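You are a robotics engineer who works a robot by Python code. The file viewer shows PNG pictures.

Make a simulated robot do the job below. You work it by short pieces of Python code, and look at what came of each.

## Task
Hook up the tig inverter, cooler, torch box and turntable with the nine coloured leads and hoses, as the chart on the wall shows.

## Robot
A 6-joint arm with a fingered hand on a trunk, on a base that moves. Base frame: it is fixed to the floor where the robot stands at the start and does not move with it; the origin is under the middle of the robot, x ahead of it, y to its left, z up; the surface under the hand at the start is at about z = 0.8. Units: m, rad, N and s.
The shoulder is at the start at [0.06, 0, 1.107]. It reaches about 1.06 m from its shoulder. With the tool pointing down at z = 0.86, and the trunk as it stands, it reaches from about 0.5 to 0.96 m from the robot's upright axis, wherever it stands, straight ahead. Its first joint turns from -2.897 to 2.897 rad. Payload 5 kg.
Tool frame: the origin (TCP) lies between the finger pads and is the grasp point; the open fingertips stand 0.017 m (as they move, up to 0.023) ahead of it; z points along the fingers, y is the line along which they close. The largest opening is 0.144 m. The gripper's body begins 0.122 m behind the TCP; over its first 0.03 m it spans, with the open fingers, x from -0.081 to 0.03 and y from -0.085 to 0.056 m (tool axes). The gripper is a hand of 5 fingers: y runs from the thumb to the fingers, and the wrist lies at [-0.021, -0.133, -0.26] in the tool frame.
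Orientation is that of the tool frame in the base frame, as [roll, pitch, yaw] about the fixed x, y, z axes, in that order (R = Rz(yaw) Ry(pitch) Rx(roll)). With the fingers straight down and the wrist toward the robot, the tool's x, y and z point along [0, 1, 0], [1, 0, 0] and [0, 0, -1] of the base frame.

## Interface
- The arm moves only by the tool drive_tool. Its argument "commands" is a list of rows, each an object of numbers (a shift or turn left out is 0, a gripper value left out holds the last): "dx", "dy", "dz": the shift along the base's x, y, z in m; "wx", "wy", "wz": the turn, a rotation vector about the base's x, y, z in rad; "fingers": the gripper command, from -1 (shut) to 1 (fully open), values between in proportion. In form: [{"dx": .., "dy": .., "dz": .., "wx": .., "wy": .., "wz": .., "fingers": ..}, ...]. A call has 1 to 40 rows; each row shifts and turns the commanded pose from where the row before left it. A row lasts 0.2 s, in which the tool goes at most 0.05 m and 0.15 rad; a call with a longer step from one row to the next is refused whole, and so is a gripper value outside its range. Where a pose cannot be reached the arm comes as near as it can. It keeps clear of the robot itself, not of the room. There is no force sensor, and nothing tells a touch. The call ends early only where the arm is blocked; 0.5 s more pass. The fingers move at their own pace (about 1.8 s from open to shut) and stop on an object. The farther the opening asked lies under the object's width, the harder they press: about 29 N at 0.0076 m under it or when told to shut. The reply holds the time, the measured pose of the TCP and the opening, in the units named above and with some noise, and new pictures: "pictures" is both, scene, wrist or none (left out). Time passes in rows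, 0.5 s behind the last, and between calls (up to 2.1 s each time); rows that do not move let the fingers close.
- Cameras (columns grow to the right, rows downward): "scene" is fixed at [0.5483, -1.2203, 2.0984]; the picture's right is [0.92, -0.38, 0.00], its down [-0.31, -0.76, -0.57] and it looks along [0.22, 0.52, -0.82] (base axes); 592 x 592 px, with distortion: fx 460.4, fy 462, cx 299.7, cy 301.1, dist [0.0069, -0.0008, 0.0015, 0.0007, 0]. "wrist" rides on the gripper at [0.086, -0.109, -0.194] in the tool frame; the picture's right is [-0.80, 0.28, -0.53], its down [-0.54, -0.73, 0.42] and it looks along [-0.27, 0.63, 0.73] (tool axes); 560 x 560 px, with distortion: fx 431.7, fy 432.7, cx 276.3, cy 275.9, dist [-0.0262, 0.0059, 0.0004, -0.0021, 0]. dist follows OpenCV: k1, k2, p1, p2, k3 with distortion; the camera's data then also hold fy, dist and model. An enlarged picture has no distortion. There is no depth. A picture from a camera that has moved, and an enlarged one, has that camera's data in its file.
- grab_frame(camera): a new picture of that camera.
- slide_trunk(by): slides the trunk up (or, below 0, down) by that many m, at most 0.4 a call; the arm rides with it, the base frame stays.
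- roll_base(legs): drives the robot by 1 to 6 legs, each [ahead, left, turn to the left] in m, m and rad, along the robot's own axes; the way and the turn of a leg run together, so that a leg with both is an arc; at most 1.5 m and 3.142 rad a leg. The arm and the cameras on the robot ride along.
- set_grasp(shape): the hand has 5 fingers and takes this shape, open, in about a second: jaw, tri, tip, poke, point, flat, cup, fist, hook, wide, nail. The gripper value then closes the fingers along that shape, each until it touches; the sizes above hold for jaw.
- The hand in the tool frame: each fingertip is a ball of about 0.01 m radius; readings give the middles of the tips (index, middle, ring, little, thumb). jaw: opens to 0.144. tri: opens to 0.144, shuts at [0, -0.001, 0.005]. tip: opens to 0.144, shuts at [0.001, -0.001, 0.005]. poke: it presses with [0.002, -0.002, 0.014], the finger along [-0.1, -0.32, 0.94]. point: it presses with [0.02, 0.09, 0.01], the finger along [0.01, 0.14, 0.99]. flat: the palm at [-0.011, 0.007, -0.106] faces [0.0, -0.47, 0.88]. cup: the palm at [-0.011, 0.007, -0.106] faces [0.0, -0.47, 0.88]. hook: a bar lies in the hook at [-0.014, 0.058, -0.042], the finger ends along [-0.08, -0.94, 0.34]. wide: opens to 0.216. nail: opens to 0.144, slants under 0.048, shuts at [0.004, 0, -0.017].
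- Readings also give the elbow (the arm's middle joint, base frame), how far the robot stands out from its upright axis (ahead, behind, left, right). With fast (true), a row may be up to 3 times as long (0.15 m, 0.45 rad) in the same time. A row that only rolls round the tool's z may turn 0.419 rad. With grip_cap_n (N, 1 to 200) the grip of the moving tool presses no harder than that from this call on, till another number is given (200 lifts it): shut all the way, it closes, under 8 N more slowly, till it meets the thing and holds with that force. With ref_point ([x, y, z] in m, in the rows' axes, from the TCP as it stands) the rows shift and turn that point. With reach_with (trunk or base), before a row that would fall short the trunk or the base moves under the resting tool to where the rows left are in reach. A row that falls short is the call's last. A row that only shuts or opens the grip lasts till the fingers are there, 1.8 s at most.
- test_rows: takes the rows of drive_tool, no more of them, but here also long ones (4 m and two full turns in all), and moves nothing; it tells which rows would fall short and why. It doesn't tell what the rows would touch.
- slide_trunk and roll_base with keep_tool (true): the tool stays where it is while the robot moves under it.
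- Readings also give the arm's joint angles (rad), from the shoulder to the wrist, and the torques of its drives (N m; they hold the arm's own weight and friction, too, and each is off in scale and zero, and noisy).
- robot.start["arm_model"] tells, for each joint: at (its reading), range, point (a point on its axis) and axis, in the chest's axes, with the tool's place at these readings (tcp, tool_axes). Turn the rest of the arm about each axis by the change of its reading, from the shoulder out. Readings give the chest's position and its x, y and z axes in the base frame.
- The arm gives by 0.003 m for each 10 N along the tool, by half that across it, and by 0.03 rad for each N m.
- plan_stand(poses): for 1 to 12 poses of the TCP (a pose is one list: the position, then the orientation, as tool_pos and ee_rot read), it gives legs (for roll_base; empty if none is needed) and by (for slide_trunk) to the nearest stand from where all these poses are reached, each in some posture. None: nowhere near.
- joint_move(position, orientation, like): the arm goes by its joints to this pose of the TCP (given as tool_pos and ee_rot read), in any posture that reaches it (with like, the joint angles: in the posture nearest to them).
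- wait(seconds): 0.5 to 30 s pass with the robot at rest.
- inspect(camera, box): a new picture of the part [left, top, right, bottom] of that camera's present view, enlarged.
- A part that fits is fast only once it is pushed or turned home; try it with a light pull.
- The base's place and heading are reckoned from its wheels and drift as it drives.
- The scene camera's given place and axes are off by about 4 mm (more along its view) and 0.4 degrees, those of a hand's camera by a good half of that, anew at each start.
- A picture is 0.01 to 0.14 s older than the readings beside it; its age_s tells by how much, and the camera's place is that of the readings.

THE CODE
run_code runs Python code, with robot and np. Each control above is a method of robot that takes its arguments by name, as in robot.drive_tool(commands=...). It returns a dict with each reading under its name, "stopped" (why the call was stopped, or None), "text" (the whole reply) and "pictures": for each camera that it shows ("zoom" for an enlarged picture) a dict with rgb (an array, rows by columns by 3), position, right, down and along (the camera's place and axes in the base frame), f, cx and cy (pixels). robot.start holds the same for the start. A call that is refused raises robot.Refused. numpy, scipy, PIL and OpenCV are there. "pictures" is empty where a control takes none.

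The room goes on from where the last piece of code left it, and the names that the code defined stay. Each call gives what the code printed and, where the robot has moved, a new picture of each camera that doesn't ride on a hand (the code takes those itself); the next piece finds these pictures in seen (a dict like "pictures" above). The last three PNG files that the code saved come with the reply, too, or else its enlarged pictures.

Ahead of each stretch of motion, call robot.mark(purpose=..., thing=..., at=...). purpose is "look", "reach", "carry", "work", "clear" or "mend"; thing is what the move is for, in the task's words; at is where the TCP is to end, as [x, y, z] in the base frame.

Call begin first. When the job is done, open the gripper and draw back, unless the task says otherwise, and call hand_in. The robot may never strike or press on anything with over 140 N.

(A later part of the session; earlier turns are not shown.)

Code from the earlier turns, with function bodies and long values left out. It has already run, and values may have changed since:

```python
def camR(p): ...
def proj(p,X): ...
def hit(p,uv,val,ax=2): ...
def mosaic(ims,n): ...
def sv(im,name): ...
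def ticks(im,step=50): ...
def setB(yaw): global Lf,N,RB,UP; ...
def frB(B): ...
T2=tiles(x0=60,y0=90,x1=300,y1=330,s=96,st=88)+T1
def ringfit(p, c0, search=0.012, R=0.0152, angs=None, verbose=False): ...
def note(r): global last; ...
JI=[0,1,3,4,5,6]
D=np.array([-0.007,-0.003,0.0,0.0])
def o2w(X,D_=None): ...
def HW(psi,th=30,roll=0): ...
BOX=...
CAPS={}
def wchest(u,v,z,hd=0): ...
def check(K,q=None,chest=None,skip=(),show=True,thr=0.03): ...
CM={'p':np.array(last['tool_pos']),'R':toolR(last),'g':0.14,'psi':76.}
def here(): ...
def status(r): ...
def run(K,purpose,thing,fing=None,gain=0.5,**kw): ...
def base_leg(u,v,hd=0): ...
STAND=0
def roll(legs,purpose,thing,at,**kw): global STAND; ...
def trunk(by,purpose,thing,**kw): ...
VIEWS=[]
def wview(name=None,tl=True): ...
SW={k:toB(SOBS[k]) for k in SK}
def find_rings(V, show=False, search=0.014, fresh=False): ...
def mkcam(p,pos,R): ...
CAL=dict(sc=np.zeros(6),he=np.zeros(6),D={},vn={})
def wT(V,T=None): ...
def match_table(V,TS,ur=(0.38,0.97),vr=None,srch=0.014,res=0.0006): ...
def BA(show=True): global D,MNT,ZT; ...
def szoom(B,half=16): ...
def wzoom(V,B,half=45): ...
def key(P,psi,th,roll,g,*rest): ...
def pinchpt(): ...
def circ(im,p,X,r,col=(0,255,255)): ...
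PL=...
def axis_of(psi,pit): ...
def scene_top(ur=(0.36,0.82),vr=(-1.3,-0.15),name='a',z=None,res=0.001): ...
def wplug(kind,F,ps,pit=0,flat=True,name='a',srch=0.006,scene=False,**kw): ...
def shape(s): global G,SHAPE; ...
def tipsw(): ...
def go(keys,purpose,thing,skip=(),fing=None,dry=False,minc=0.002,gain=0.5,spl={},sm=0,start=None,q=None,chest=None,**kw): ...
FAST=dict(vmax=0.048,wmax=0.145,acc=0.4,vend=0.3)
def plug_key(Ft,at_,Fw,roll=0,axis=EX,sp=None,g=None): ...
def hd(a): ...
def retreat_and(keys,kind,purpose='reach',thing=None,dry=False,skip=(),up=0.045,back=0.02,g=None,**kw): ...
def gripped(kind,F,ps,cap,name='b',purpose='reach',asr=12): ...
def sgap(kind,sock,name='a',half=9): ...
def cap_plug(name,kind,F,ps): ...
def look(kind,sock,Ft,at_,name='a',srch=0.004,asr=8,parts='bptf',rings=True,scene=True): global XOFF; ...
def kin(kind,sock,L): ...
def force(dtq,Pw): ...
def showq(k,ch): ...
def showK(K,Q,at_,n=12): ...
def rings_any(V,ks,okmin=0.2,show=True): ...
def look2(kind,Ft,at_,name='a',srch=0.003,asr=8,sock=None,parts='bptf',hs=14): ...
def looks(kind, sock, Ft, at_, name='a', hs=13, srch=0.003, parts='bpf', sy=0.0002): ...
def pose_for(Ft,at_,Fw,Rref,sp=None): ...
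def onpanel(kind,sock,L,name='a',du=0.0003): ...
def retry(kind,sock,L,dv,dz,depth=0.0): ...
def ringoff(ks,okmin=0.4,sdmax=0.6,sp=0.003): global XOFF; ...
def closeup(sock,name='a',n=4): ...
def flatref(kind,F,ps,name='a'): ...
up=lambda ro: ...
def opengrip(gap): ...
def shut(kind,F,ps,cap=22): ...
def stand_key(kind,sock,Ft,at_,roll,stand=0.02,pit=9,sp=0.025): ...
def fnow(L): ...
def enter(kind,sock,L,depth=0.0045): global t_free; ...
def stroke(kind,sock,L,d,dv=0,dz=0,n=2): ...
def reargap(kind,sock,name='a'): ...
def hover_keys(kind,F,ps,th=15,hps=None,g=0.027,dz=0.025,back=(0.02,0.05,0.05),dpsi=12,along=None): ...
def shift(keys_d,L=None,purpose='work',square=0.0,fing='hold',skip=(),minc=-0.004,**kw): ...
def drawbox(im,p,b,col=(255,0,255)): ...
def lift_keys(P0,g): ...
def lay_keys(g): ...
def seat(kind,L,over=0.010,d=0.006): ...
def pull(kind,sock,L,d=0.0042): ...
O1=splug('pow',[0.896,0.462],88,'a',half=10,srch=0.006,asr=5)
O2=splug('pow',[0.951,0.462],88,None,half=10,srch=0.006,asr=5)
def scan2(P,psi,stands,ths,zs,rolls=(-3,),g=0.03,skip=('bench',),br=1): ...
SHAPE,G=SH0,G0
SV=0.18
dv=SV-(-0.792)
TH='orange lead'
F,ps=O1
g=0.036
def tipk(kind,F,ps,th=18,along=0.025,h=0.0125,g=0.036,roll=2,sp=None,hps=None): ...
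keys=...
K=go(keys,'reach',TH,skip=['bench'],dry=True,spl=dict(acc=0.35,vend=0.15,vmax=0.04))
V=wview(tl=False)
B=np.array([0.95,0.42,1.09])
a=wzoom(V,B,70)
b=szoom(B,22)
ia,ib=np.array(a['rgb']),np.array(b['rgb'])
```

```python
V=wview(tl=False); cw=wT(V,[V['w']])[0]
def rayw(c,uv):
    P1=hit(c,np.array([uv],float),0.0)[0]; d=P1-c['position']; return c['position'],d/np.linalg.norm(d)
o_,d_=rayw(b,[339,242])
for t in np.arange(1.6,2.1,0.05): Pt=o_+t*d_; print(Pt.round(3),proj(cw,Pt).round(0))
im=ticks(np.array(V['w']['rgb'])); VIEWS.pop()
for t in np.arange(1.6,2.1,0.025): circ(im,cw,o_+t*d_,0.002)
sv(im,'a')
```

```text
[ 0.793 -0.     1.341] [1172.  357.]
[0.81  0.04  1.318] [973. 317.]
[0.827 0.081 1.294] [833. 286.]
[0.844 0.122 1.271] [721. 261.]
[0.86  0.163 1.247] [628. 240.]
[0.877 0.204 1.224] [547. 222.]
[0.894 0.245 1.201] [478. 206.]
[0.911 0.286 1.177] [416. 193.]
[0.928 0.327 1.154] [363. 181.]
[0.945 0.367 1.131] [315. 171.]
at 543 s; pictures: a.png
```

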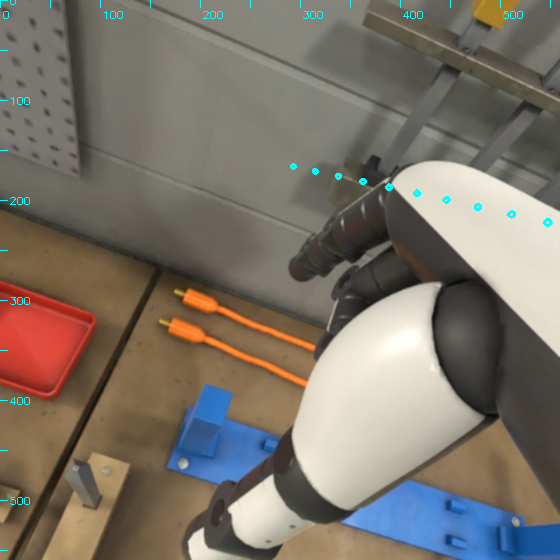

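```python
BOX['wallrack']=[0.933,0.99,-0.15,0.355,1.10,1.5]; BOX['peg']=[0.955,0.99,0.52,1.3,1.0,1.6]
keys=[key([0.79,0.41,1.10],87,16,3,0.07),key([0.862,0.434,0.94],88,17,4,0.04),tipk('pow',F-[0.002,0,0],ps,h=0.045,roll=3,sp=0.02)]
go(keys,'reach',TH,skip=['bench'],spl=dict(acc=0.35,vend=0.15,vmax=0.04),minc=0.006); tipsw()
V=wview('b',tl=False); VIEWS.pop()
o=wplug('pow',F,ps,name='a',srch=0.006); VIEWS.pop(); o2=wplug('pow',O2[0],O2[1],name=None,srch=0.006); VIEWS.pop()
```

```text
rows 14 ikerr 0.0000@0 dqmax 0.08 qmin [-0.25  0.19  1.01 -0.31  0.72  0.03] qmax [-0.23  0.86  1.21 -0.02  1.28  0.1 ] qend [-0.24  0.86  1.01 -0.02  0.72  0.08]
   near: wall 0.019(iMCP@14), orange2 0.020(itip@14), wallrack 0.029(p1@8)
t 547.9 stopped None tcp [0.893  0.4348 0.8488] ang [88.5 18.2  3.2] gap 0.0356 q [-0.23  0.86  1.02 -0.01  0.72  0.07] tq [ -0.09 -37.23 -18.01   0.34  -1.94   0.02] chest [0.033 0.18  0.983]
   err mm [-0.7 -0.  -0.4] deg [0.2  0.18 0.04]
   tips world [array([0.9226, 0.4368, 0.8414]), array([0.8624, 0.4373, 0.8459])] [0.0008, 0.0299, 0.0063] [0.0002, -0.0305, 0.0049]
plug face [0.8972 0.4616 0.8124] psi 87.9 pitch 0.0 n [54] inl 0.93 sd mm [0.08 0.06 0.19] [0.1 0.2]
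   in tool: face [0.0143 0.0051 0.0422] axis [0.951 0.011 0.31 ] pinch pt [-0.0099  0.0048  0.0301] along 0.0244 tool [0.8934 0.4349 0.8483]
plug face [0.9521 0.4592 0.8124] psi 87.7 pitch -0.0 n [45] inl 0.98 sd mm [0.12 0.05 0.2 ] [0.2 0.2]
   in tool: face [0.0143 0.0599 0.039 ] axis [0.95  0.014 0.311] pinch pt [-0.0097  0.0595  0.027 ] along 0.0242 tool [0.8934 0.4349 0.8483]
at 548 s; pictures: scene, b.png, a.png
```

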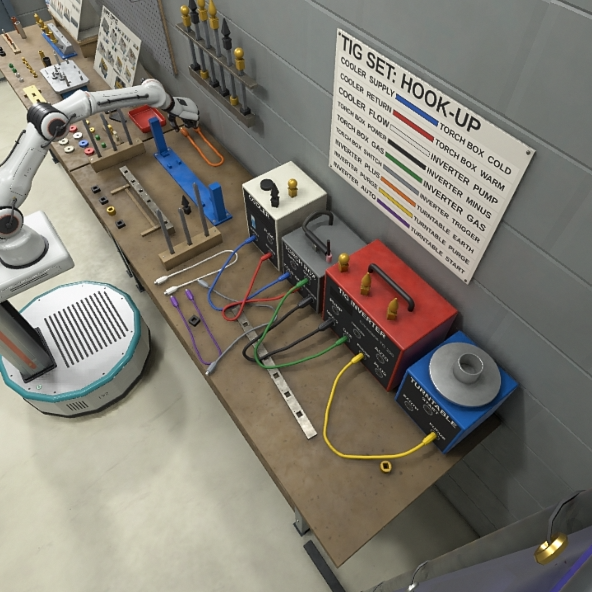

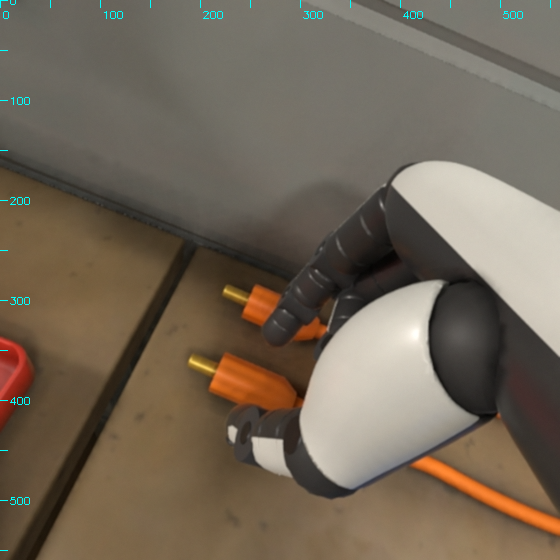

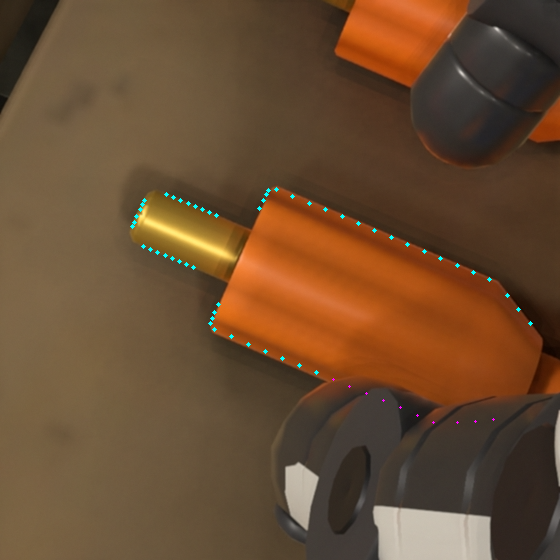

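```python
F,ps=o[0],o[1]; cap_plug('orange2','pow',o2[0],o2[1]); g=0.024; at0=np.array([0.951,0,0.309])
k0=tipk('pow',F-[0.001,0,0],ps,h=0.0122,roll=1.5,g=0.034); check([np.array(k0[:7])],skip=['bench']); P0=np.array(k0[:3])+HW(*k0[3:6])@G
def liftO(P0): return [key(P0+[-0.006,-0.003,0.045],88,22,3,g,0.022),key([0.855,0.395,0.99],88,46,4,g),key([0.82,0.35,1.17],88,76,2,g),key([0.795,0.315,1.38],86,98,0,g),key([0.73,0.29,1.54],82,104,0,g),key([0.62,0.28,1.635],78,104,0,g)]
KL=go(liftO(P0),'carry',TH,dry=True,start=k0[:7],skip=['bench'],spl=dict(acc=0.3,vend=0.12,wmax=0.14)); showK(KL,go.Q,at0); qL=go.Q[-1]
SV2=-0.76; ch3=wchest(0.0,SV2,0.982); ks=KL[-1].copy(); ks[:2]+=[-0.033,SV2-0.18]
def layO(): return [key([0.66,-0.92,1.58],72,104,0,g),key([0.685,-1.08,1.48],62,104,0,g,0.03),key([0.58,-1.055,1.32],64,98,0,g,0.035),key([0.515,-0.985,1.17],68,80,0,g,0.035),key([0.545,-0.925,1.04],55,50,4,g,0.035),key([0.63,-0.925,0.935],26,32,12,g,0.035),key([0.705,-0.965,0.875],3,27,22,g,0.02)]
KY=go(layO(),'carry',TH,dry=True,start=ks,q=qL,chest=ch3,skip=['bench'],spl=dict(acc=0.3,vend=0.12,wmax=0.14)); showK(KY,go.Q,at0,n=20)
```

```text
rows 0 ikerr 0.0000@0 dqmax 0.00 qmin [-0.24  0.87  1.09  0.02  0.59  0.11] qmax [-0.24  0.87  1.09  0.02  0.59  0.11] qend [-0.24  0.87  1.09  0.02  0.59  0.11]
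   near: orange2 0.007(itip@0), post2 0.007(cuff@0), wall 0.021(iMCP@0)
rows 24 ikerr 0.0000@8 dqmax 0.19 qmin [-0.24 -0.09  1.09  0.02  0.59 -0.6 ] qmax [0.32 0.87 1.38 1.37 1.25 0.23] qend [ 0.32 -0.09  1.21  1.2   1.17  0.23]
   near: orange2 0.007(itip@0), post2 0.007(cuff@0), wallrack 0.017(iMCP@7), wall 0.021(iMCP@0)
      [0.895 0.434 0.817] [88. 18.  2.] pin [ 0.04  1.   -0.  ] [-0.24  0.87  1.09  0.02  0.59  0.11]
      [0.89  0.431 0.853] [88. 21.  3.] pin [0.04 1.   0.06] [-0.21  0.82  1.09  0.11  0.66  0.03]
      [0.876 0.416 0.911] [88. 31.  3.] pin [0.05 0.97 0.22] [-0.14  0.72  1.18  0.39  0.71 -0.18]
      [0.856 0.392 0.991] [88. 45.  4.] pin [0.06 0.89 0.46] [-0.03  0.6   1.28  0.72  0.84 -0.42]
      [0.839 0.371 1.072] [88. 59.  3.] pin [0.06 0.75 0.66] [ 0.06  0.51  1.35  0.95  0.99 -0.55]
      [0.824 0.351 1.155] [88. 72.  2.] pin [0.05 0.58 0.81] [ 0.13  0.45  1.38  1.11  1.13 -0.6 ]
      [0.812 0.334 1.238] [87. 83.  1.] pin [0.04 0.42 0.91] [ 0.17  0.39  1.38  1.22  1.22 -0.56]
      [0.801 0.32  1.322] [87. 92.  1.] pin [0.03 0.28 0.96] [ 0.19  0.34  1.34  1.31  1.25 -0.46]
      [0.781 0.307 1.405] [85. 98.  0.] pin [0.02 0.17 0.99] [ 0.21  0.28  1.3   1.37  1.24 -0.33]
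      [0.751 0.294 1.485] [ 83. 102.   0.] pin [0.01 0.1  0.99] [ 0.23  0.19  1.26  1.36  1.2  -0.16]
      [0.704 0.284 1.556] [ 81. 104.   0.] pin [0.01 0.07 1.  ] [0.26 0.09 1.23 1.32 1.17 0.01]
      [0.646 0.278 1.61 ] [ 79. 104.   0.] pin [0.01 0.07 1.  ] [ 0.3  -0.04  1.23  1.24  1.17  0.16]
      [0.619 0.276 1.633] [ 78. 104.   0.] pin [0.01 0.07 1.  ] [ 0.32 -0.09  1.21  1.2   1.17  0.23]
      [0.619 0.276 1.633] [ 78. 104.   0.] pin [0.01 0.07 1.  ] [ 0.32 -0.09  1.21  1.2   1.17  0.23]
rows 41 ikerr 0.0000@28 dqmax 0.41 qmin [ 0.33 -0.15  0.79 -0.42  0.45 -1.07] qmax [1.05 0.5  2.17 1.25 1.88 1.41] qend [ 0.33  0.34  1.74 -0.42  0.7   1.41]
   near: 
      [ 0.586 -0.664  1.633] [ 78. 104.   0.] pin [0.01 0.07 1.  ] [ 0.33 -0.08  1.21  1.2   1.17  0.23]
      [ 0.597 -0.705  1.624] [ 77. 104.   0.] pin [0.02 0.07 1.  ] [ 0.41 -0.04  1.18  1.22  1.25  0.18]
      [ 0.619 -0.783  1.608] [ 75. 104.   0.] pin [0.02 0.07 1.  ] [0.55 0.08 1.1  1.23 1.37 0.1 ]
      [ 0.642 -0.864  1.59 ] [ 73. 104.   0.] pin [0.02 0.07 1.  ] [0.67 0.24 0.95 1.23 1.47 0.07]
      [ 0.658 -0.932  1.566] [ 71. 104.   0.] pin [0.02 0.07 1.  ] [0.74 0.36 0.84 1.23 1.51 0.04]
      [ 0.668 -0.984  1.54 ] [ 68. 104.   0.] pin [0.03 0.06 1.  ] [ 0.8   0.44  0.79  1.23  1.52 -0.  ]
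      [ 0.673 -1.032  1.507] [ 65. 104.   0.] pin [0.03 0.07 1.  ] [ 0.85  0.5   0.8   1.25  1.53 -0.07]
      [ 0.663 -1.067  1.458] [ 63. 103.   0.] pin [0.04 0.08 1.  ] [ 0.9   0.48  0.94  1.25  1.57 -0.22]
      [ 0.631 -1.071  1.398] [ 63. 101.   0.] pin [0.06 0.11 0.99] [ 0.95  0.39  1.19  1.22  1.68 -0.43]
      [ 0.595 -1.06   1.341] [64. 98.  0.] pin [0.08 0.15 0.99] [ 1.    0.31  1.41  1.14  1.78 -0.63]
      [ 0.564 -1.041  1.283] [65. 93.  0.] pin [0.11 0.23 0.97] [ 1.03  0.25  1.58  1.04  1.86 -0.82]
      [ 0.538 -1.015  1.224] [66. 86.  0.] pin [0.15 0.34 0.93] [ 1.05  0.19  1.72  0.93  1.88 -0.98]
      [ 0.524 -0.986  1.163] [66. 77.  1.] pin [0.22 0.47 0.86] [ 1.04  0.11  1.87  0.87  1.76 -1.07]
      [ 0.528 -0.959  1.107] [62. 65.  2.] pin [0.35 0.59 0.73] [ 0.98 -0.01  2.01  0.88  1.48 -1.02]
      [ 0.543 -0.94   1.058] [55. 54.  4.] pin [0.49 0.64 0.59] [ 0.85 -0.12  2.12  0.9   1.13 -0.85]
      [ 0.568 -0.929  1.013] [46. 45.  6.] pin [0.65 0.61 0.45] [ 0.68 -0.15  2.17  0.83  0.76 -0.5 ]
      [ 0.6   -0.928  0.972] [35. 38.  9.] pin [0.8  0.5  0.34] [ 0.51 -0.1   2.15  0.47  0.49  0.13]
      [ 0.63  -0.932  0.939] [26. 33. 13.] pin [0.9  0.37 0.25] [ 0.4   0.02  2.06 -0.04  0.46  0.81]
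      [ 0.651 -0.94   0.92 ] [19. 31. 15.] pin [0.94 0.26 0.21] [ 0.36  0.11  1.98 -0.26  0.52  1.1 ]
      [ 0.673 -0.951  0.901] [12. 29. 18.] pin [0.97 0.14 0.18] [ 0.34  0.21  1.88 -0.36  0.6   1.27]
      [ 0.696 -0.963  0.884] [ 5. 27. 21.] pin [0.99 0.03 0.15] [ 0.33  0.31  1.78 -0.41  0.68  1.39]
      [ 0.702 -0.966  0.878] [ 3. 27. 22.] pin [ 0.99 -0.01  0.15] [ 0.33  0.34  1.74 -0.42  0.7   1.41]
at 548 s; pictures: none, as the robot has not moved
```

```python
t0=np.array(last['joint torques'])[JI]
k1=list(k0); k1[2]+=0.016; k1[7]=0.014; k0[7]=0.007
go([k1,k0],'reach',TH,skip=['bench'],gain=0.2,minc=0.0,spl=dict(acc=0.3,vend=0.1)); tipsw(); print('   touch',force(np.array(last['joint torques'])[JI]-t0,pinchpt())[0])
Ft,at_=gripped('pow',F,ps,16)
```

```text
rows 4 ikerr 0.0000@0 dqmax 0.07 qmin [-0.24  0.85  1.03 -0.01  0.59  0.08] qmax [-0.23  0.87  1.09  0.02  0.71  0.11] qend [-0.24  0.87  1.09  0.02  0.59  0.11]
   near: orange2 0.007(itip@4), post2 0.007(cuff@4), wall 0.019(iMCP@0)
t 549.1 stopped None tcp [0.8961 0.4344 0.8182] ang [87.9 18.1  1. ] gap 0.0328 q [-0.24  0.86  1.1   0.03  0.58  0.11] tq [ -0.09 -33.16 -14.81   0.04  -1.37  -0.08] chest [0.033 0.18  0.983]
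   err mm [0.8 0.2 1.6] deg [ 0.09 -0.49  0.01]
   tips world [array([0.9235, 0.4354, 0.8113]), array([0.8664, 0.4371, 0.8145])] [-0.0001, 0.0274, 0.0067] [0.0002, -0.0297, 0.0045]
   touch [ 0.4 -0.   5.1]
t 550.4 stopped None tcp [0.8961 0.4347 0.8185] ang [87.9 18.1  1. ] gap 0.0191 q [-0.24  0.86  1.1   0.02  0.58  0.11] tq [ -0.35 -33.66 -15.59   0.12  -1.28  -0.13] chest [0.033 0.18  0.983]
   tips [0.0009, 0.0199, 0.0066] [0.0003, -0.0197, 0.0038]
   tips world [array([0.916 , 0.4368, 0.8122]), array([0.8764, 0.4369, 0.8153])] [0.0009, 0.0199, 0.0066] [0.0003, -0.0197, 0.0038]
plug face [0.8973 0.4618 0.8125] psi 88.5 pitch 0.0 n [53] inl 0.96 sd mm [0.1  0.05 0.19] [0.1 0.2]
   in tool: face [0.0242 0.0003 0.0138] axis [ 0.951 -0.012  0.309] pinch pt [-0.0005  0.0006  0.0016] along 0.0249 tool [0.8961 0.4346 0.8182]
at 550 s; pictures: scene, b.png
```

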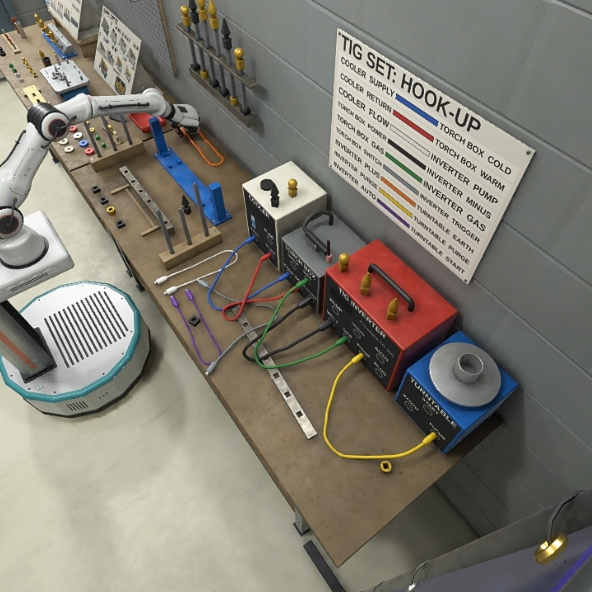

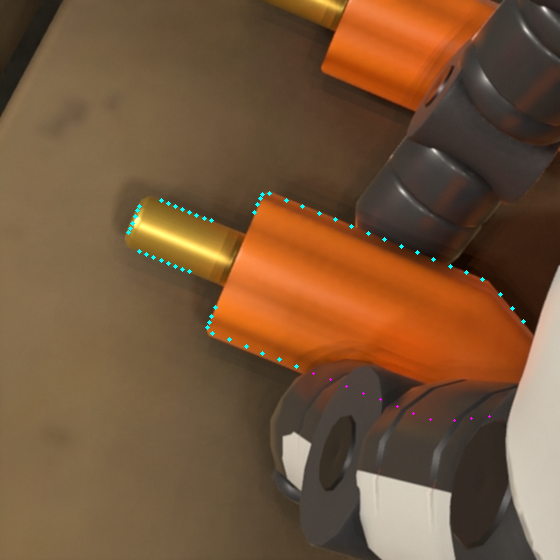

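```python
g=CM['g']; P0=pinchpt(); dz=0.165
go(liftO(P0),'carry',TH,fing='hold',skip=['bench'],spl=dict(acc=0.3,vend=0.12,wmax=0.14),minc=0.0); tipsw(); assert last['finger_gap']>0.015
trunk(dz,'carry',TH); assert last['finger_gap']>0.015
P=pinchpt(); a=szoom([P[0],P[1],1.2],85); im=ticks(a['rgb'])
for z in (1.05,1.1,1.15,1.2,1.3): circ(im,a,[P[0],P[1],z],0.004)
V=wview(tl=False); b=wzoom(V,P,75); VIEWS.pop(); sv(mosaic([im,b['rgb']],2),'a'); CAPS.pop('orange2')
```

```text
rows 24 ikerr 0.0000@0 dqmax 0.19 qmin [-0.24 -0.09  1.09  0.02  0.59 -0.6 ] qmax [0.32 0.87 1.38 1.37 1.25 0.23] qend [ 0.32 -0.09  1.21  1.2   1.17  0.23]
   near: post2 0.007(cuff@0), orange2 0.010(iDIP@0), wallrack 0.017(iMCP@7), wall 0.021(iMCP@0)
t 555.7 stopped None tcp [0.6193 0.2761 1.6322] ang [ 77.8 104.    0.2] gap 0.019 q [ 0.32 -0.08  1.21  1.19  1.18  0.24] tq [  0.63 -15.56 -16.42   3.19  -0.42  -0.18] chest [0.032 0.18  0.982]
   err mm [ 0.2  0.1 -0.7] deg [ 0.    0.16 -0.19]
   tips world [array([0.6394, 0.278 , 1.6344]), array([0.6004, 0.2836, 1.6339])] [0.0007, 0.0192, 0.0065] [0.0008, -0.0201, 0.0037]
t 558.3 stopped None tcp [0.6192 0.2754 1.7964] ang [ 77.9 104.1   0.1] gap 0.0181 q [ 0.33 -0.08  1.21  1.2   1.18  0.23] tq [ -0.23 -14.76 -16.3    2.91  -0.26  -0.12] chest [0.031 0.18  1.148]
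at 559 s; pictures: scene, a.png
```

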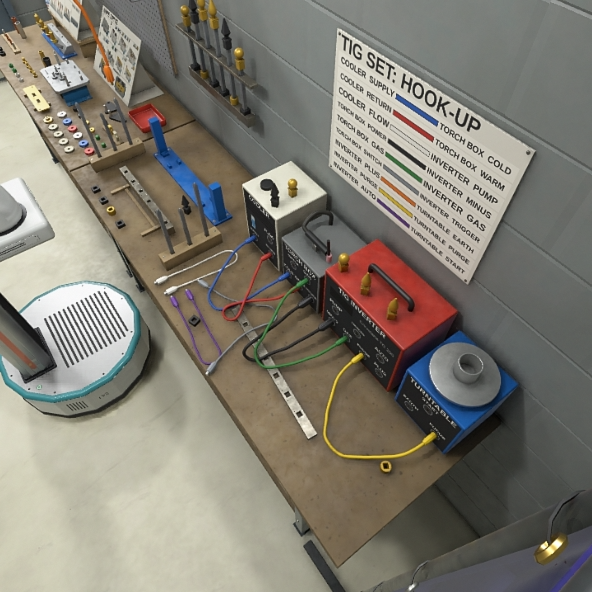

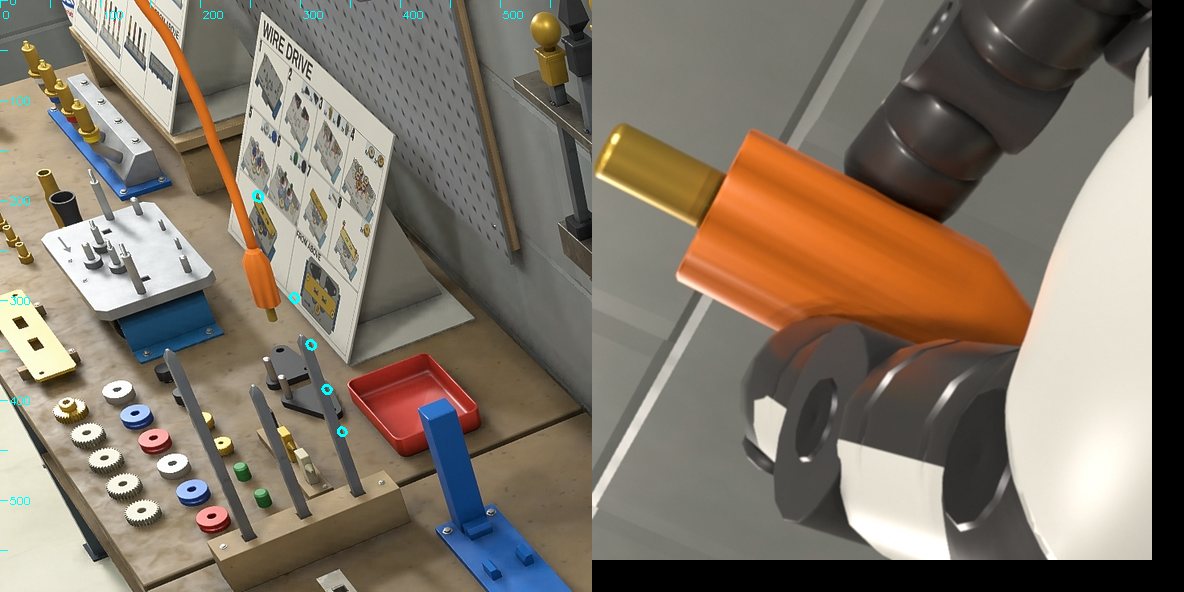

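```python
SV2=-0.76
roll([base_leg(0.0,SV2-0.010,0)],'carry',TH,np.array(here()[:3])+[-0.03,SV2-0.18,0]); assert last['finger_gap']>0.015
D[1]-=0.010; CAL['D'][STAND]=D.copy()
trunk(-dz,'carry',TH); assert last['finger_gap']>0.015
LO=layO(); LO[0]=key([0.65,-0.91,1.58],72,104,0,g,0.035); LO[1]=key([0.675,-1.075,1.455],62,104,0,g,0.022)
go(LO,'carry',TH,fing='hold',skip=['bench'],spl=dict(acc=0.25,vend=0.12,wmax=0.14)); tipsw()
V=wview('b'); print(list(find_rings(V,fresh=True))); match_table(V,T2,srch=0.014,vr=(-1.28,-0.8))
T=scene_top((0.3,0.9),(-1.35,-0.55),'a')
```

```text
t 563.9 stopped None tcp [ 0.5962 -0.6785  1.7972] ang [ 78.3 104.    0.1] gap 0.0182 q [ 0.33 -0.08  1.21  1.2   1.18  0.23] tq [ -0.36 -15.73 -16.22   3.18  -0.51  -0.14] chest [ 0.01  -0.777  1.147]
[0.183, -0.7592, 0.241]
t 566.6 stopped None tcp [ 0.5963 -0.6692  1.6333] ang [ 78.3 104.    0.1] gap 0.017 q [ 0.33 -0.09  1.22  1.2   1.18  0.23] tq [  0.1  -15.95 -16.36   3.16  -0.39  -0.2 ] chest [ 0.01  -0.766  0.984]
rows 44 ikerr 0.0000@31 dqmax 0.41 qmin [ 0.33 -0.19  0.99 -0.43  0.44 -1.08] qmax [1.07 0.4  2.21 1.27 1.89 1.43] qend [ 0.33  0.31  1.79 -0.43  0.68  1.43]
   near: 
t 577.5 stopped None tcp [ 0.7022 -0.9643  0.8767] ang [ 3.2 26.9 21.6] gap 0.017 q [ 0.32  0.31  1.8  -0.44  0.68  1.45] tq [ -0.31 -25.77 -16.38  -0.78  -1.72  -0.02] chest [ 0.01  -0.767  0.984]
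   err mm [ 0.   2.2 -1.6] deg [-0.36  0.08  0.19]
   tips world [array([ 0.7068, -0.9805,  0.8655]), array([ 0.7046, -0.9447,  0.8812])] [0.0014, 0.0194, 0.0056] [0.0018, -0.0197, 0.0043]
[]
matches 8 8 median [-6.4 -3.1]
at 577 s; pictures: scene, b.png, a.png
```

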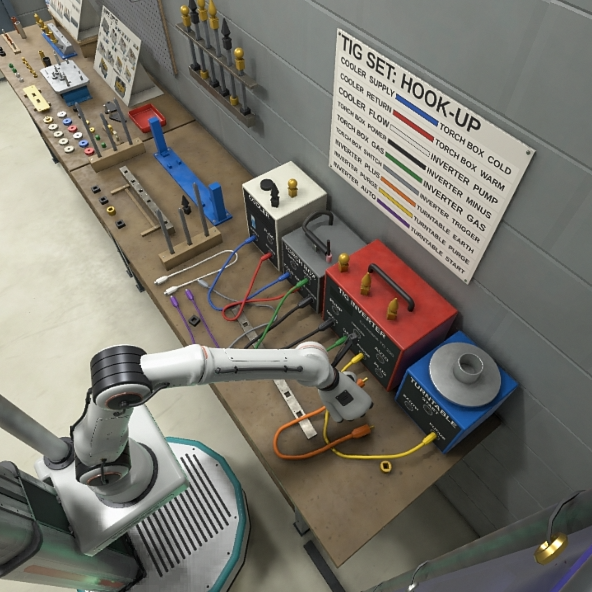

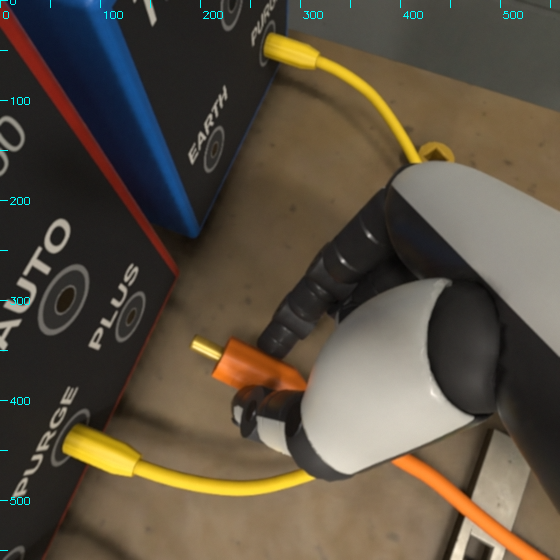

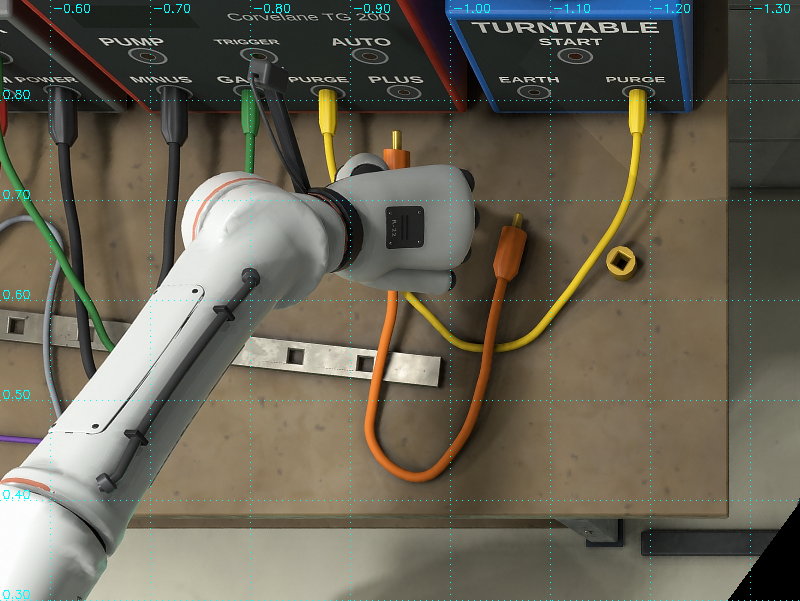

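```python
BA(show=False); print((D*1000).round(1))
def rings_set(V,ks,okmin=0.5):
    V['rings']={}; cw=wT(V,[V['w']])[0]
    for k in ks:
        dist=np.linalg.norm(SW[k]-cw['position']); u_,v_=proj(cw,SW[k])
        if not(12<u_<548 and 12<v_<548): continue
        p=wzoom(V,SW[k],int(max(30,432*0.028/dist))); po=mkcam(p,frB(p['position']),RB@camR(p))
        try: c,r,okf,sd,sc=ringfit(po,SW[k],search=0.008)
        except Exception as e: continue
        good=okf>okmin and sd<0.25 and abs(r-0.0147)<0.0008; print('  ',k,((c-SW[k])*1000).round(1),round(r,4),round(okf,2),round(sd,2),good)
        if good: V['rings'][k]=proj(cw,c)
rings_set(V,['i_plus','i_auto','u_earth','u_start']); BA(); XOFF=np.zeros(6); status(last)
SOCK='i_plus'; L=look('pow',SOCK,Ft,at_,srch=0.006,asr=25)
```

```text
[ -9.7 -10.7   0.   -0.1]
   i_plus [ 0.   0.3 -0.2] 0.0148 1.0 0.02 True
   i_auto [ 0.   0.3 -0. ] 0.0148 1.0 0.02 True
   u_earth [0.  0.3 0. ] 0.0148 1.0 0.02 True
rms 0.47 views 19 scene [ 13.3   7.9 -10.6   0.6   2.5   0.5] 
he [ 1.1  2.1  0.3  1.5 -3.4  0.5] +- [0.6 0.3 1.1 0.6 0.5 1.1] D [-10.2 -10.8   0.    0.4] rows 0.8598 0.9347 ZT 0.8001 +- 0.0012 span 0.8837
t 577.5 stopped None tcp [ 0.6958 -0.9677  0.8767] ang [ 3.2 26.9 21.6] gap 0.017 q [ 0.32  0.31  1.8  -0.44  0.68  1.45] tq [ -0.31 -25.77 -16.38  -0.78  -1.72  -0.02] chest [ 0.004 -0.771  0.984]
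   rings ['i_plus', 'i_auto', 'u_earth'] shift [ 0.1 -0.  -0.1] res 0.2
plug face [ 0.7231 -0.9662  0.8751] psi -3.5 pitch 13.3 n [51, 39] inl 0.96 sd mm [0.06 0.03 0.16] [0.1 0.4]
   tip-socket mm [-44.9   1.6  19.3] face gap 61.9 | in tool [0.0243 0.001  0.0135] [0.977 0.019 0.21 ] th 12.1 e 3.9 along 24.7 | tool-cmd [-0.5  1.6 -1.1]
at 577 s; pictures: a.png
```

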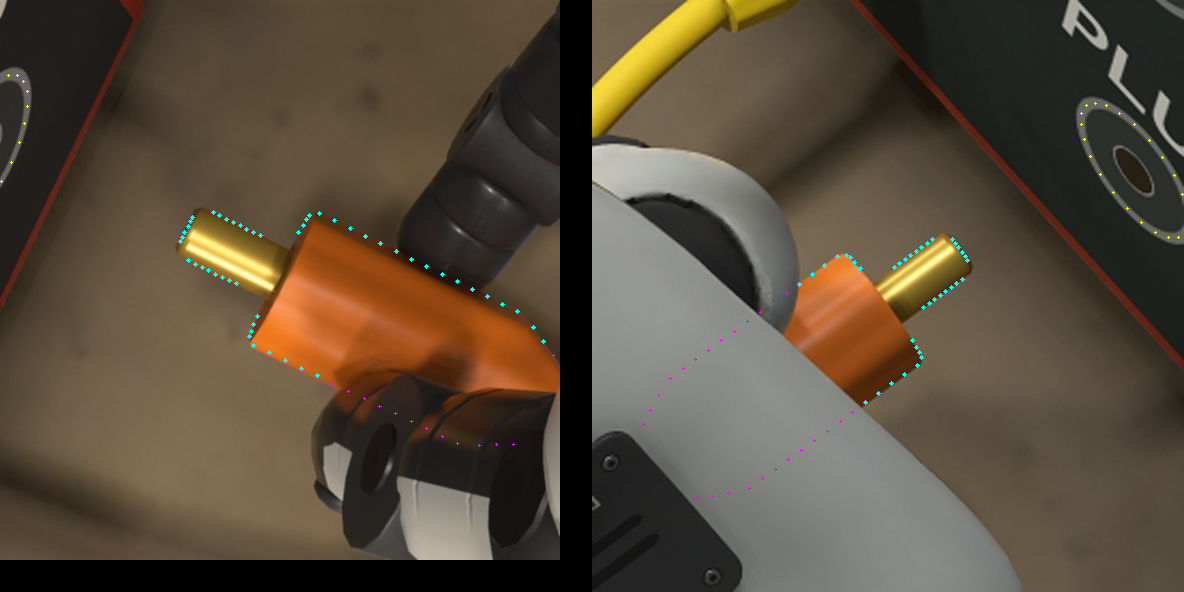

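```python
RO=24; k=stand_key('pow',SOCK,L['Ft'],L['at'],RO,stand=0.009,pit=8,sp=0.012); k[2]-=0.002
check([np.array(plug_key(L['Ft'],L['at'],SW[SOCK]+[0.006,0,0],RO)[:7])])
go([k],'carry',TH,fing='hold',spl=dict(acc=0.3,vend=0.1)); tipsw()
L=look('pow',SOCK,L['Ft'],L['at'],srch=0.003,asr=6)
```

```text
rows 0 ikerr 0.0000@0 dqmax 0.00 qmin [ 0.28  0.65  1.24 -0.53  1.2   1.14] qmax [ 0.28  0.65  1.24 -0.53  1.2   1.14] qend [ 0.28  0.65  1.24 -0.53  1.2   1.14]
   near: F4 -0.001(cam@0), inv 0.009(itip@0), turn 0.017(p1@0)
rows 4 ikerr 0.0000@0 dqmax 0.06 qmin [ 0.32  0.31  1.57 -0.44  0.68  1.25] qmax [ 0.32  0.47  1.79 -0.41  0.85  1.44] qend [ 0.32  0.47  1.57 -0.41  0.85  1.25]
   near: 
t 579.4 stopped None tcp [ 0.7311 -0.9711  0.8612] ang [ 4.7 21.6 23.7] gap 0.0174 q [ 0.32  0.47  1.57 -0.4   0.84  1.25] tq [  0.53 -27.81 -16.74  -0.47  -1.41  -0.08] chest [ 0.004 -0.771  0.984]
   err mm [-0.2  0.6 -1. ] deg [ 0.11 -0.23 -0.1 ]
   tips world [array([ 0.7358, -0.9866,  0.8491]), array([ 0.7315, -0.9518,  0.8658])] [0.0014, 0.0194, 0.0056] [0.0005, -0.0194, 0.004]
   rings ['i_plus', 'i_auto', 'u_earth'] shift [-0.3 -0.2 -0.1] res 0.2
plug face [ 0.758  -0.9675  0.8605] psi -0.3 pitch 0.9 n [51, 17] inl 0.97 sd mm [0.08 0.03 0.31] [0.1 0.8]
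   tip-socket mm [-9.5  1.2  1. ] face gap 27.0 | in tool [ 0.0247 -0.0004  0.0108] [0.944 0.073 0.322] th 18.8 e 1.6 along 24.3 | tool-cmd [ 0.   0.9 -0.4]
at 579 s; pictures: scene, a.png
```

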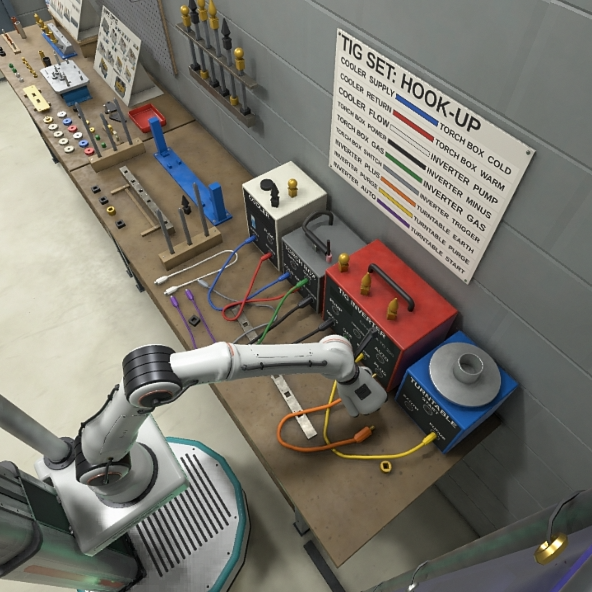

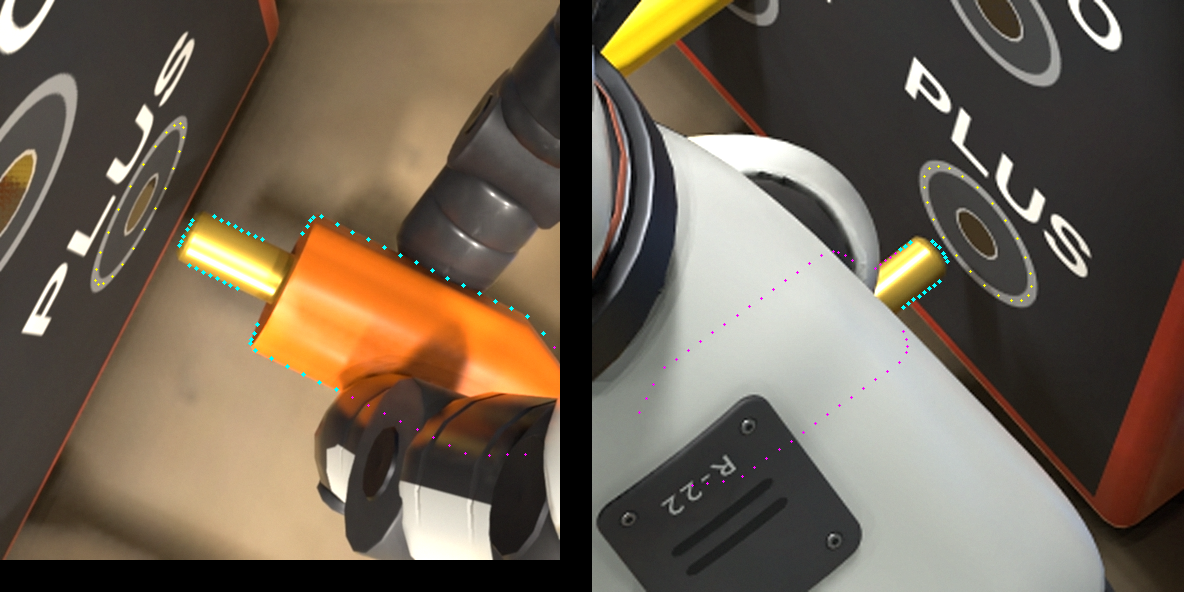

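```python
def setaxis(kind,L,yaw,pit,dtip=(0,0,0)):
    L=dict(L); a=axis_of(np.radians(yaw),np.radians(pit)); L['tip']=L['tip']+dtip; L['a']=a; L['F']=L['tip']-PL[kind]['Lp']*a; L['at']=L['Rw'].T@a; L['Ft']=L['Rw'].T@(L['F']-L['pw']); return L
L=setaxis('pow',L,-1,6,[0,0,-0.0003]); AXT=axis_of(np.radians(-0.5),np.radians(4.5))
L,ok=enter('pow',SOCK,L)
V=wview(tl=False); i=len(VIEWS)-1; CAL['vn'][i]=XOFF; a=wzoom(V,SW[SOCK]-[0.014,0,0],70); VIEWS.pop(); CAL['vn'].pop(i,None); sv(np.array(a['rgb']),'a')
```

```text
rows 2 ikerr 0.0000@0 dqmax 0.04 qmin [ 0.31  0.47  1.51 -0.42  0.85  1.22] qmax [ 0.32  0.5   1.57 -0.4   0.91  1.26] qend [ 0.31  0.5   1.51 -0.42  0.91  1.22]
   near: 
t 580.1 stopped None tcp [ 0.7381 -0.9731  0.8614] ang [ 4.5 20.  23.7] gap 0.0174 q [ 0.32  0.5   1.51 -0.42  0.9   1.23] tq [ -0.15 -29.92 -16.59  -0.72  -1.42   0.03] chest [ 0.004 -0.771  0.984]
   err mm [ 0.4 -0.1 -0.7] deg [-0.03 -0.11 -0.05]
   by kinematics: tip-socket [-3.1 -0.8 -0.2] gap 20.5 axis [-0.5  4.5]
rows 3 ikerr 0.0000@3 dqmax 0.01 qmin [ 0.31  0.5   1.48 -0.42  0.91  1.22] qmax [ 0.31  0.52  1.51 -0.42  0.92  1.22] qend [ 0.31  0.52  1.48 -0.42  0.92  1.22]
   near: inv 0.026(itip@3)
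t 581.0 stopped None tcp [ 0.7456 -0.9724  0.8623] ang [ 4.4 19.9 23.7] gap 0.0174 q [ 0.31  0.52  1.48 -0.42  0.92  1.22] tq [ -0.28 -30.24 -17.83  -0.41  -1.78   0.01] chest [ 0.004 -0.771  0.984]
   err mm [ 0.3 -0.2 -0.1] deg [ 0.03 -0.06 -0.2 ]
   force [-1.6 -0.4 -0.7]
   by kinematics: tip-socket [ 3.5 -0.8 -0.1] gap 13.9 axis [-0.6  4.4]
   entered True
at 581 s; pictures: scene, a.png
```

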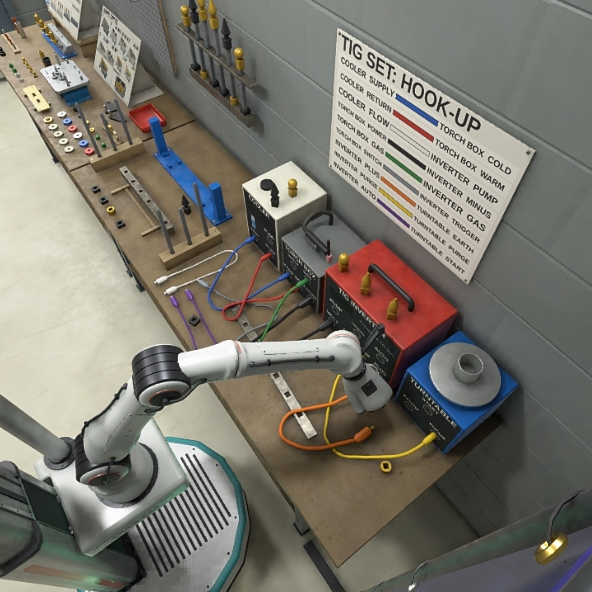

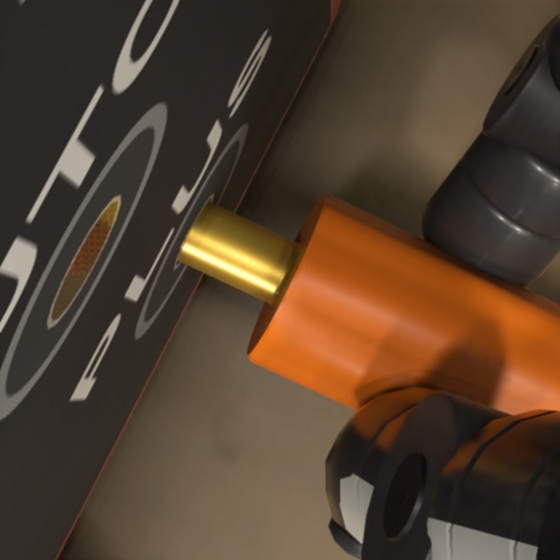

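```python
AXT=axis_of(0,np.radians(2))
shift([([0.006,0.0004,0.0002],0.005)],L,square=1.0); print('   force',fnow(L)); L=kin('pow',SOCK,L)
assert fnow(L)[0]>-9
L=stroke('pow',SOCK,L,SW[SOCK][0]-L['F'][0]+0.013,0.0003,0.0005); L=pull('pow',SOCK,L,d=0.007); tipsw()
reargap('pow',SOCK,'a')
```

```text
rows 3 ikerr 0.0000@0 dqmax 0.03 qmin [ 0.3   0.52  1.4  -0.45  0.92  1.18] qmax [ 0.31  0.56  1.48 -0.42  1.01  1.22] qend [ 0.3   0.56  1.4  -0.45  1.01  1.18]
   near: inv 0.020(itip@3), F4 0.023(cam@3)
t 581.9 stopped None tcp [ 0.7483 -0.9728  0.863 ] ang [ 3.7 16.7 24. ] gap 0.0173 q [ 0.3   0.56  1.4  -0.46  1.02  1.17] tq [ -2.37 -31.4  -19.5    0.28  -2.71   0.26] chest [ 0.004 -0.771  0.984]
   err mm [-3.2 -0.6 -1.4] deg [ 0.11  0.47 -0.15]
   force [-6.9 -1.8 -1. ]
   by kinematics: tip-socket [ 7.1 -0.8 -1.3] gap 10.3 axis [-0.   1.5]
rows 0 ikerr 0.0000@0 dqmax 0.00 qmin [ 0.29  0.63  1.29 -0.47  1.06  1.17] qmax [ 0.29  0.63  1.29 -0.47  1.06  1.17] qend [ 0.29  0.63  1.29 -0.47  1.06  1.17]
   near: inv -0.003(itip@0), F4 0.004(cam@0), turn 0.009(iPIP@0)
t 582.8 stopped None tcp [ 0.771  -0.9779  0.8741] ang [ 3.8 16.8 23.8] gap 0.0141 q [ 0.3   0.63  1.28 -0.48  1.09  1.14] tq [ -8.09 -20.9  -11.96   2.    -1.82   0.18] chest [ 0.003 -0.772  0.983]
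   err mm [-3.8 -6.   9.2] deg [-0.06  0.37 -0.09]
   tips world [array([ 0.7742, -0.9863,  0.8679]), array([ 0.7639, -0.9688,  0.8749])] [0.0018, 0.0103, 0.0029] [-0.0071, -0.0091, 0.0011]
   force [-12.5  -8.5  14.6]
   by kinematics: tip-socket [29.8 -5.7 10.9] gap -12.3 axis [0.1 1.6]
rows 3 ikerr 0.0000@0 dqmax 0.02 qmin [ 0.29  0.6   1.29 -0.47  1.04  1.17] qmax [ 0.29  0.63  1.34 -0.46  1.07  1.17] qend [ 0.29  0.6   1.34 -0.46  1.04  1.17]
   near: inv -0.003(itip@0), F4 0.004(cam@0), turn 0.009(iPIP@0)
t 583.9 stopped None tcp [ 0.7651 -0.9781  0.8744] ang [ 4.2 17.6 23.6] gap 0.0136 q [ 0.3   0.6   1.32 -0.47  1.06  1.16] tq [ -5.9  -20.98  -8.94   1.21   0.27  -0.41] chest [ 0.005 -0.772  0.985]
   err mm [ 1.1 -6.2  9.5] deg [-0.27 -0.37 -0.08]
   force [-2.1 -8.1 12.3]
   by kinematics: tip-socket [23.8 -5.4 10. ] gap -6.3 axis [0.1 2.3]
   tips world [array([ 0.7692, -0.9863,  0.867 ]), array([ 0.7623, -0.9708,  0.8769])] [0.0023, 0.0107, 0.0043] [-0.0024, -0.0079, 0.0]
at 584 s; pictures: scene, a.png
```

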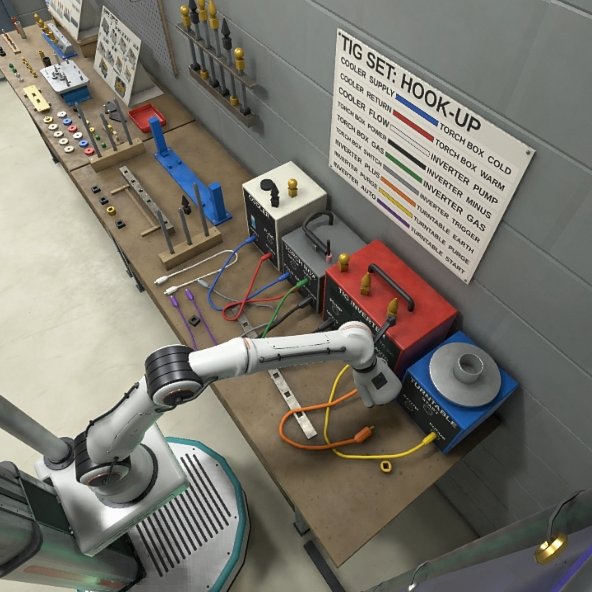

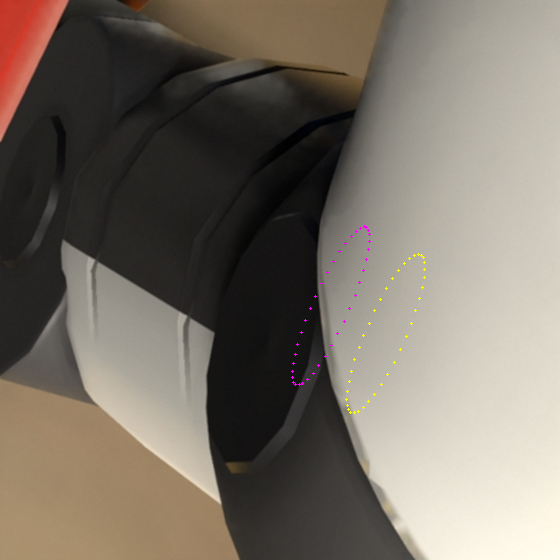

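```python
V=wview(tl=False); i=len(VIEWS)-1; CAL['vn'][i]=XOFF; S=SW[SOCK]; a=wzoom(V,S-[0.03,0,0],110); b=szoom(S-[0.04,0,0],26); VIEWS.pop(); CAL['vn'].pop(i,None)
sv(mosaic([a['rgb'],b['rgb']],2),'a')
b=szoom([0.826,-0.927,1.11],16); sv(np.array(b['rgb']),'b')
```

```text
at 584 s; pictures: a.png, b.png
```

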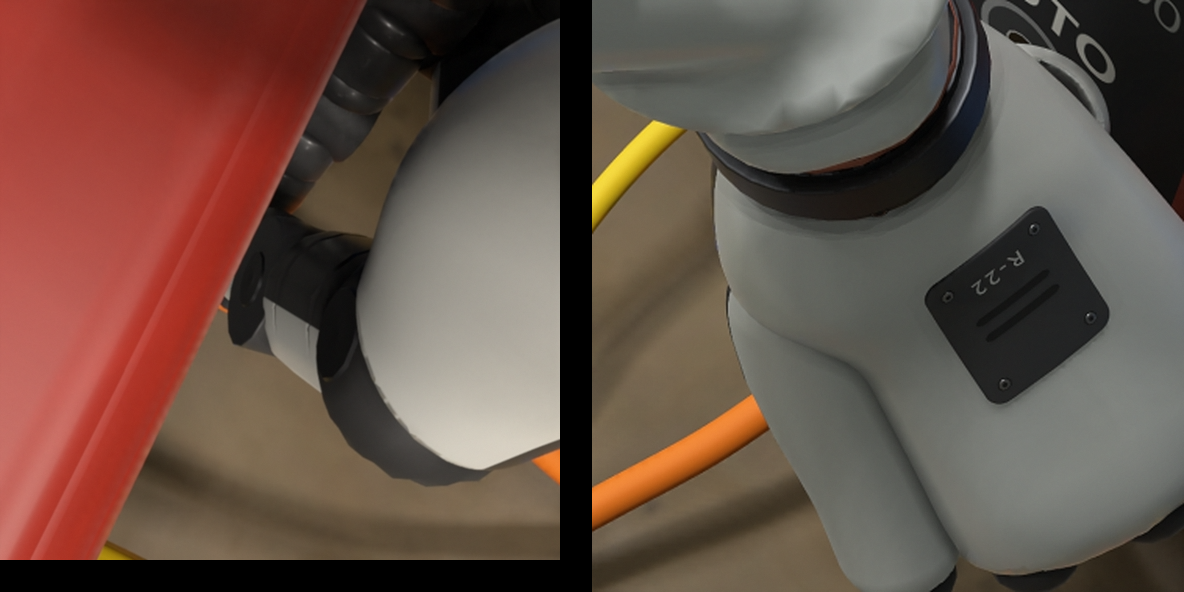

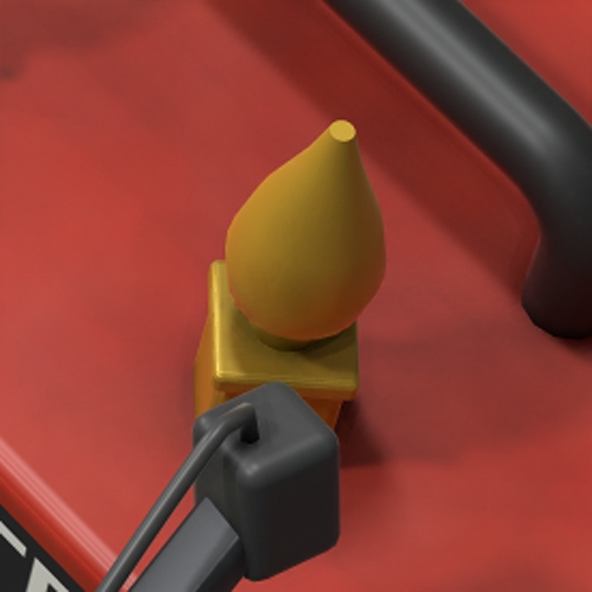

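```python
k=np.array(here()); ka=k.copy(); ka[:3]=o2w(last['tool_pos'])-[0,-0.002,0.003]; ka[6]=0.038
run(np.array([k,ka,ka,ka,ka]),'mend',TH,gain=0.0); tipsw()
S=SW[SOCK]; nrm=np.array([0,-np.sin(np.radians(24)),np.cos(np.radians(24))])
kb=key(S-[0.034,0,0]-0.001*nrm,2,27,24,0.038,0.012)
go([kb],'mend',TH,gain=0.3,spl=dict(acc=0.3,vend=0.1)); tipsw()
V=wview(tl=False); i=len(VIEWS)-1; CAL['vn'][i]=XOFF; a=wzoom(V,S-[0.025,0,0],90); b=szoom(S-[0.02,0,0],14); VIEWS.pop(); CAL['vn'].pop(i,None)
sv(mosaic([a['rgb'],b['rgb']],2),'a')
```

```text
t 585.1 stopped None tcp [ 0.7653 -0.9767  0.8719] ang [ 4.2 17.2 24. ] gap 0.0367 q [ 0.3   0.6   1.32 -0.46  1.06  1.15] tq [ -0.12 -31.42 -16.85  -0.68  -1.16  -0.1 ] chest [ 0.005 -0.771  0.984]
   err mm [ 0.1 -0.6  0.5] deg [0.08 0.01 0.07]
   tips world [array([ 0.7691, -1.0011,  0.8542]), array([ 0.7652, -0.9459,  0.8798])] [0.0001, 0.0297, 0.0065] [0.0005, -0.0313, 0.0057]
rows 6 ikerr 0.0000@0 dqmax 0.06 qmin [ 0.3   0.46  1.33 -0.46  0.73  1.16] qmax [ 0.3   0.6   1.61 -0.41  1.06  1.43] qend [ 0.3   0.46  1.61 -0.41  0.73  1.43]
   near: inv 0.006(itip@0), F4 0.014(cam@0), turn 0.016(iPIP@0), P_i_purge 0.029(ttip@6)
t 586.8 stopped None tcp [ 0.7492 -0.9697  0.8613] ang [ 1.8 26.8 24.3] gap 0.0367 q [ 0.31  0.47  1.6  -0.4   0.74  1.42] tq [  0.05 -28.4  -16.42  -0.67  -1.43  -0.18] chest [ 0.005 -0.771  0.984]
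   err mm [ 1.1  0.2 -0.8] deg [ 0.25  0.17 -0.09]
   tips world [array([ 0.753 , -0.9944,  0.8439]), array([ 0.7512, -0.9391,  0.8697])] [0.0001, 0.0297, 0.0065] [0.0005, -0.0313, 0.0057]
at 587 s; pictures: scene, a.png
```

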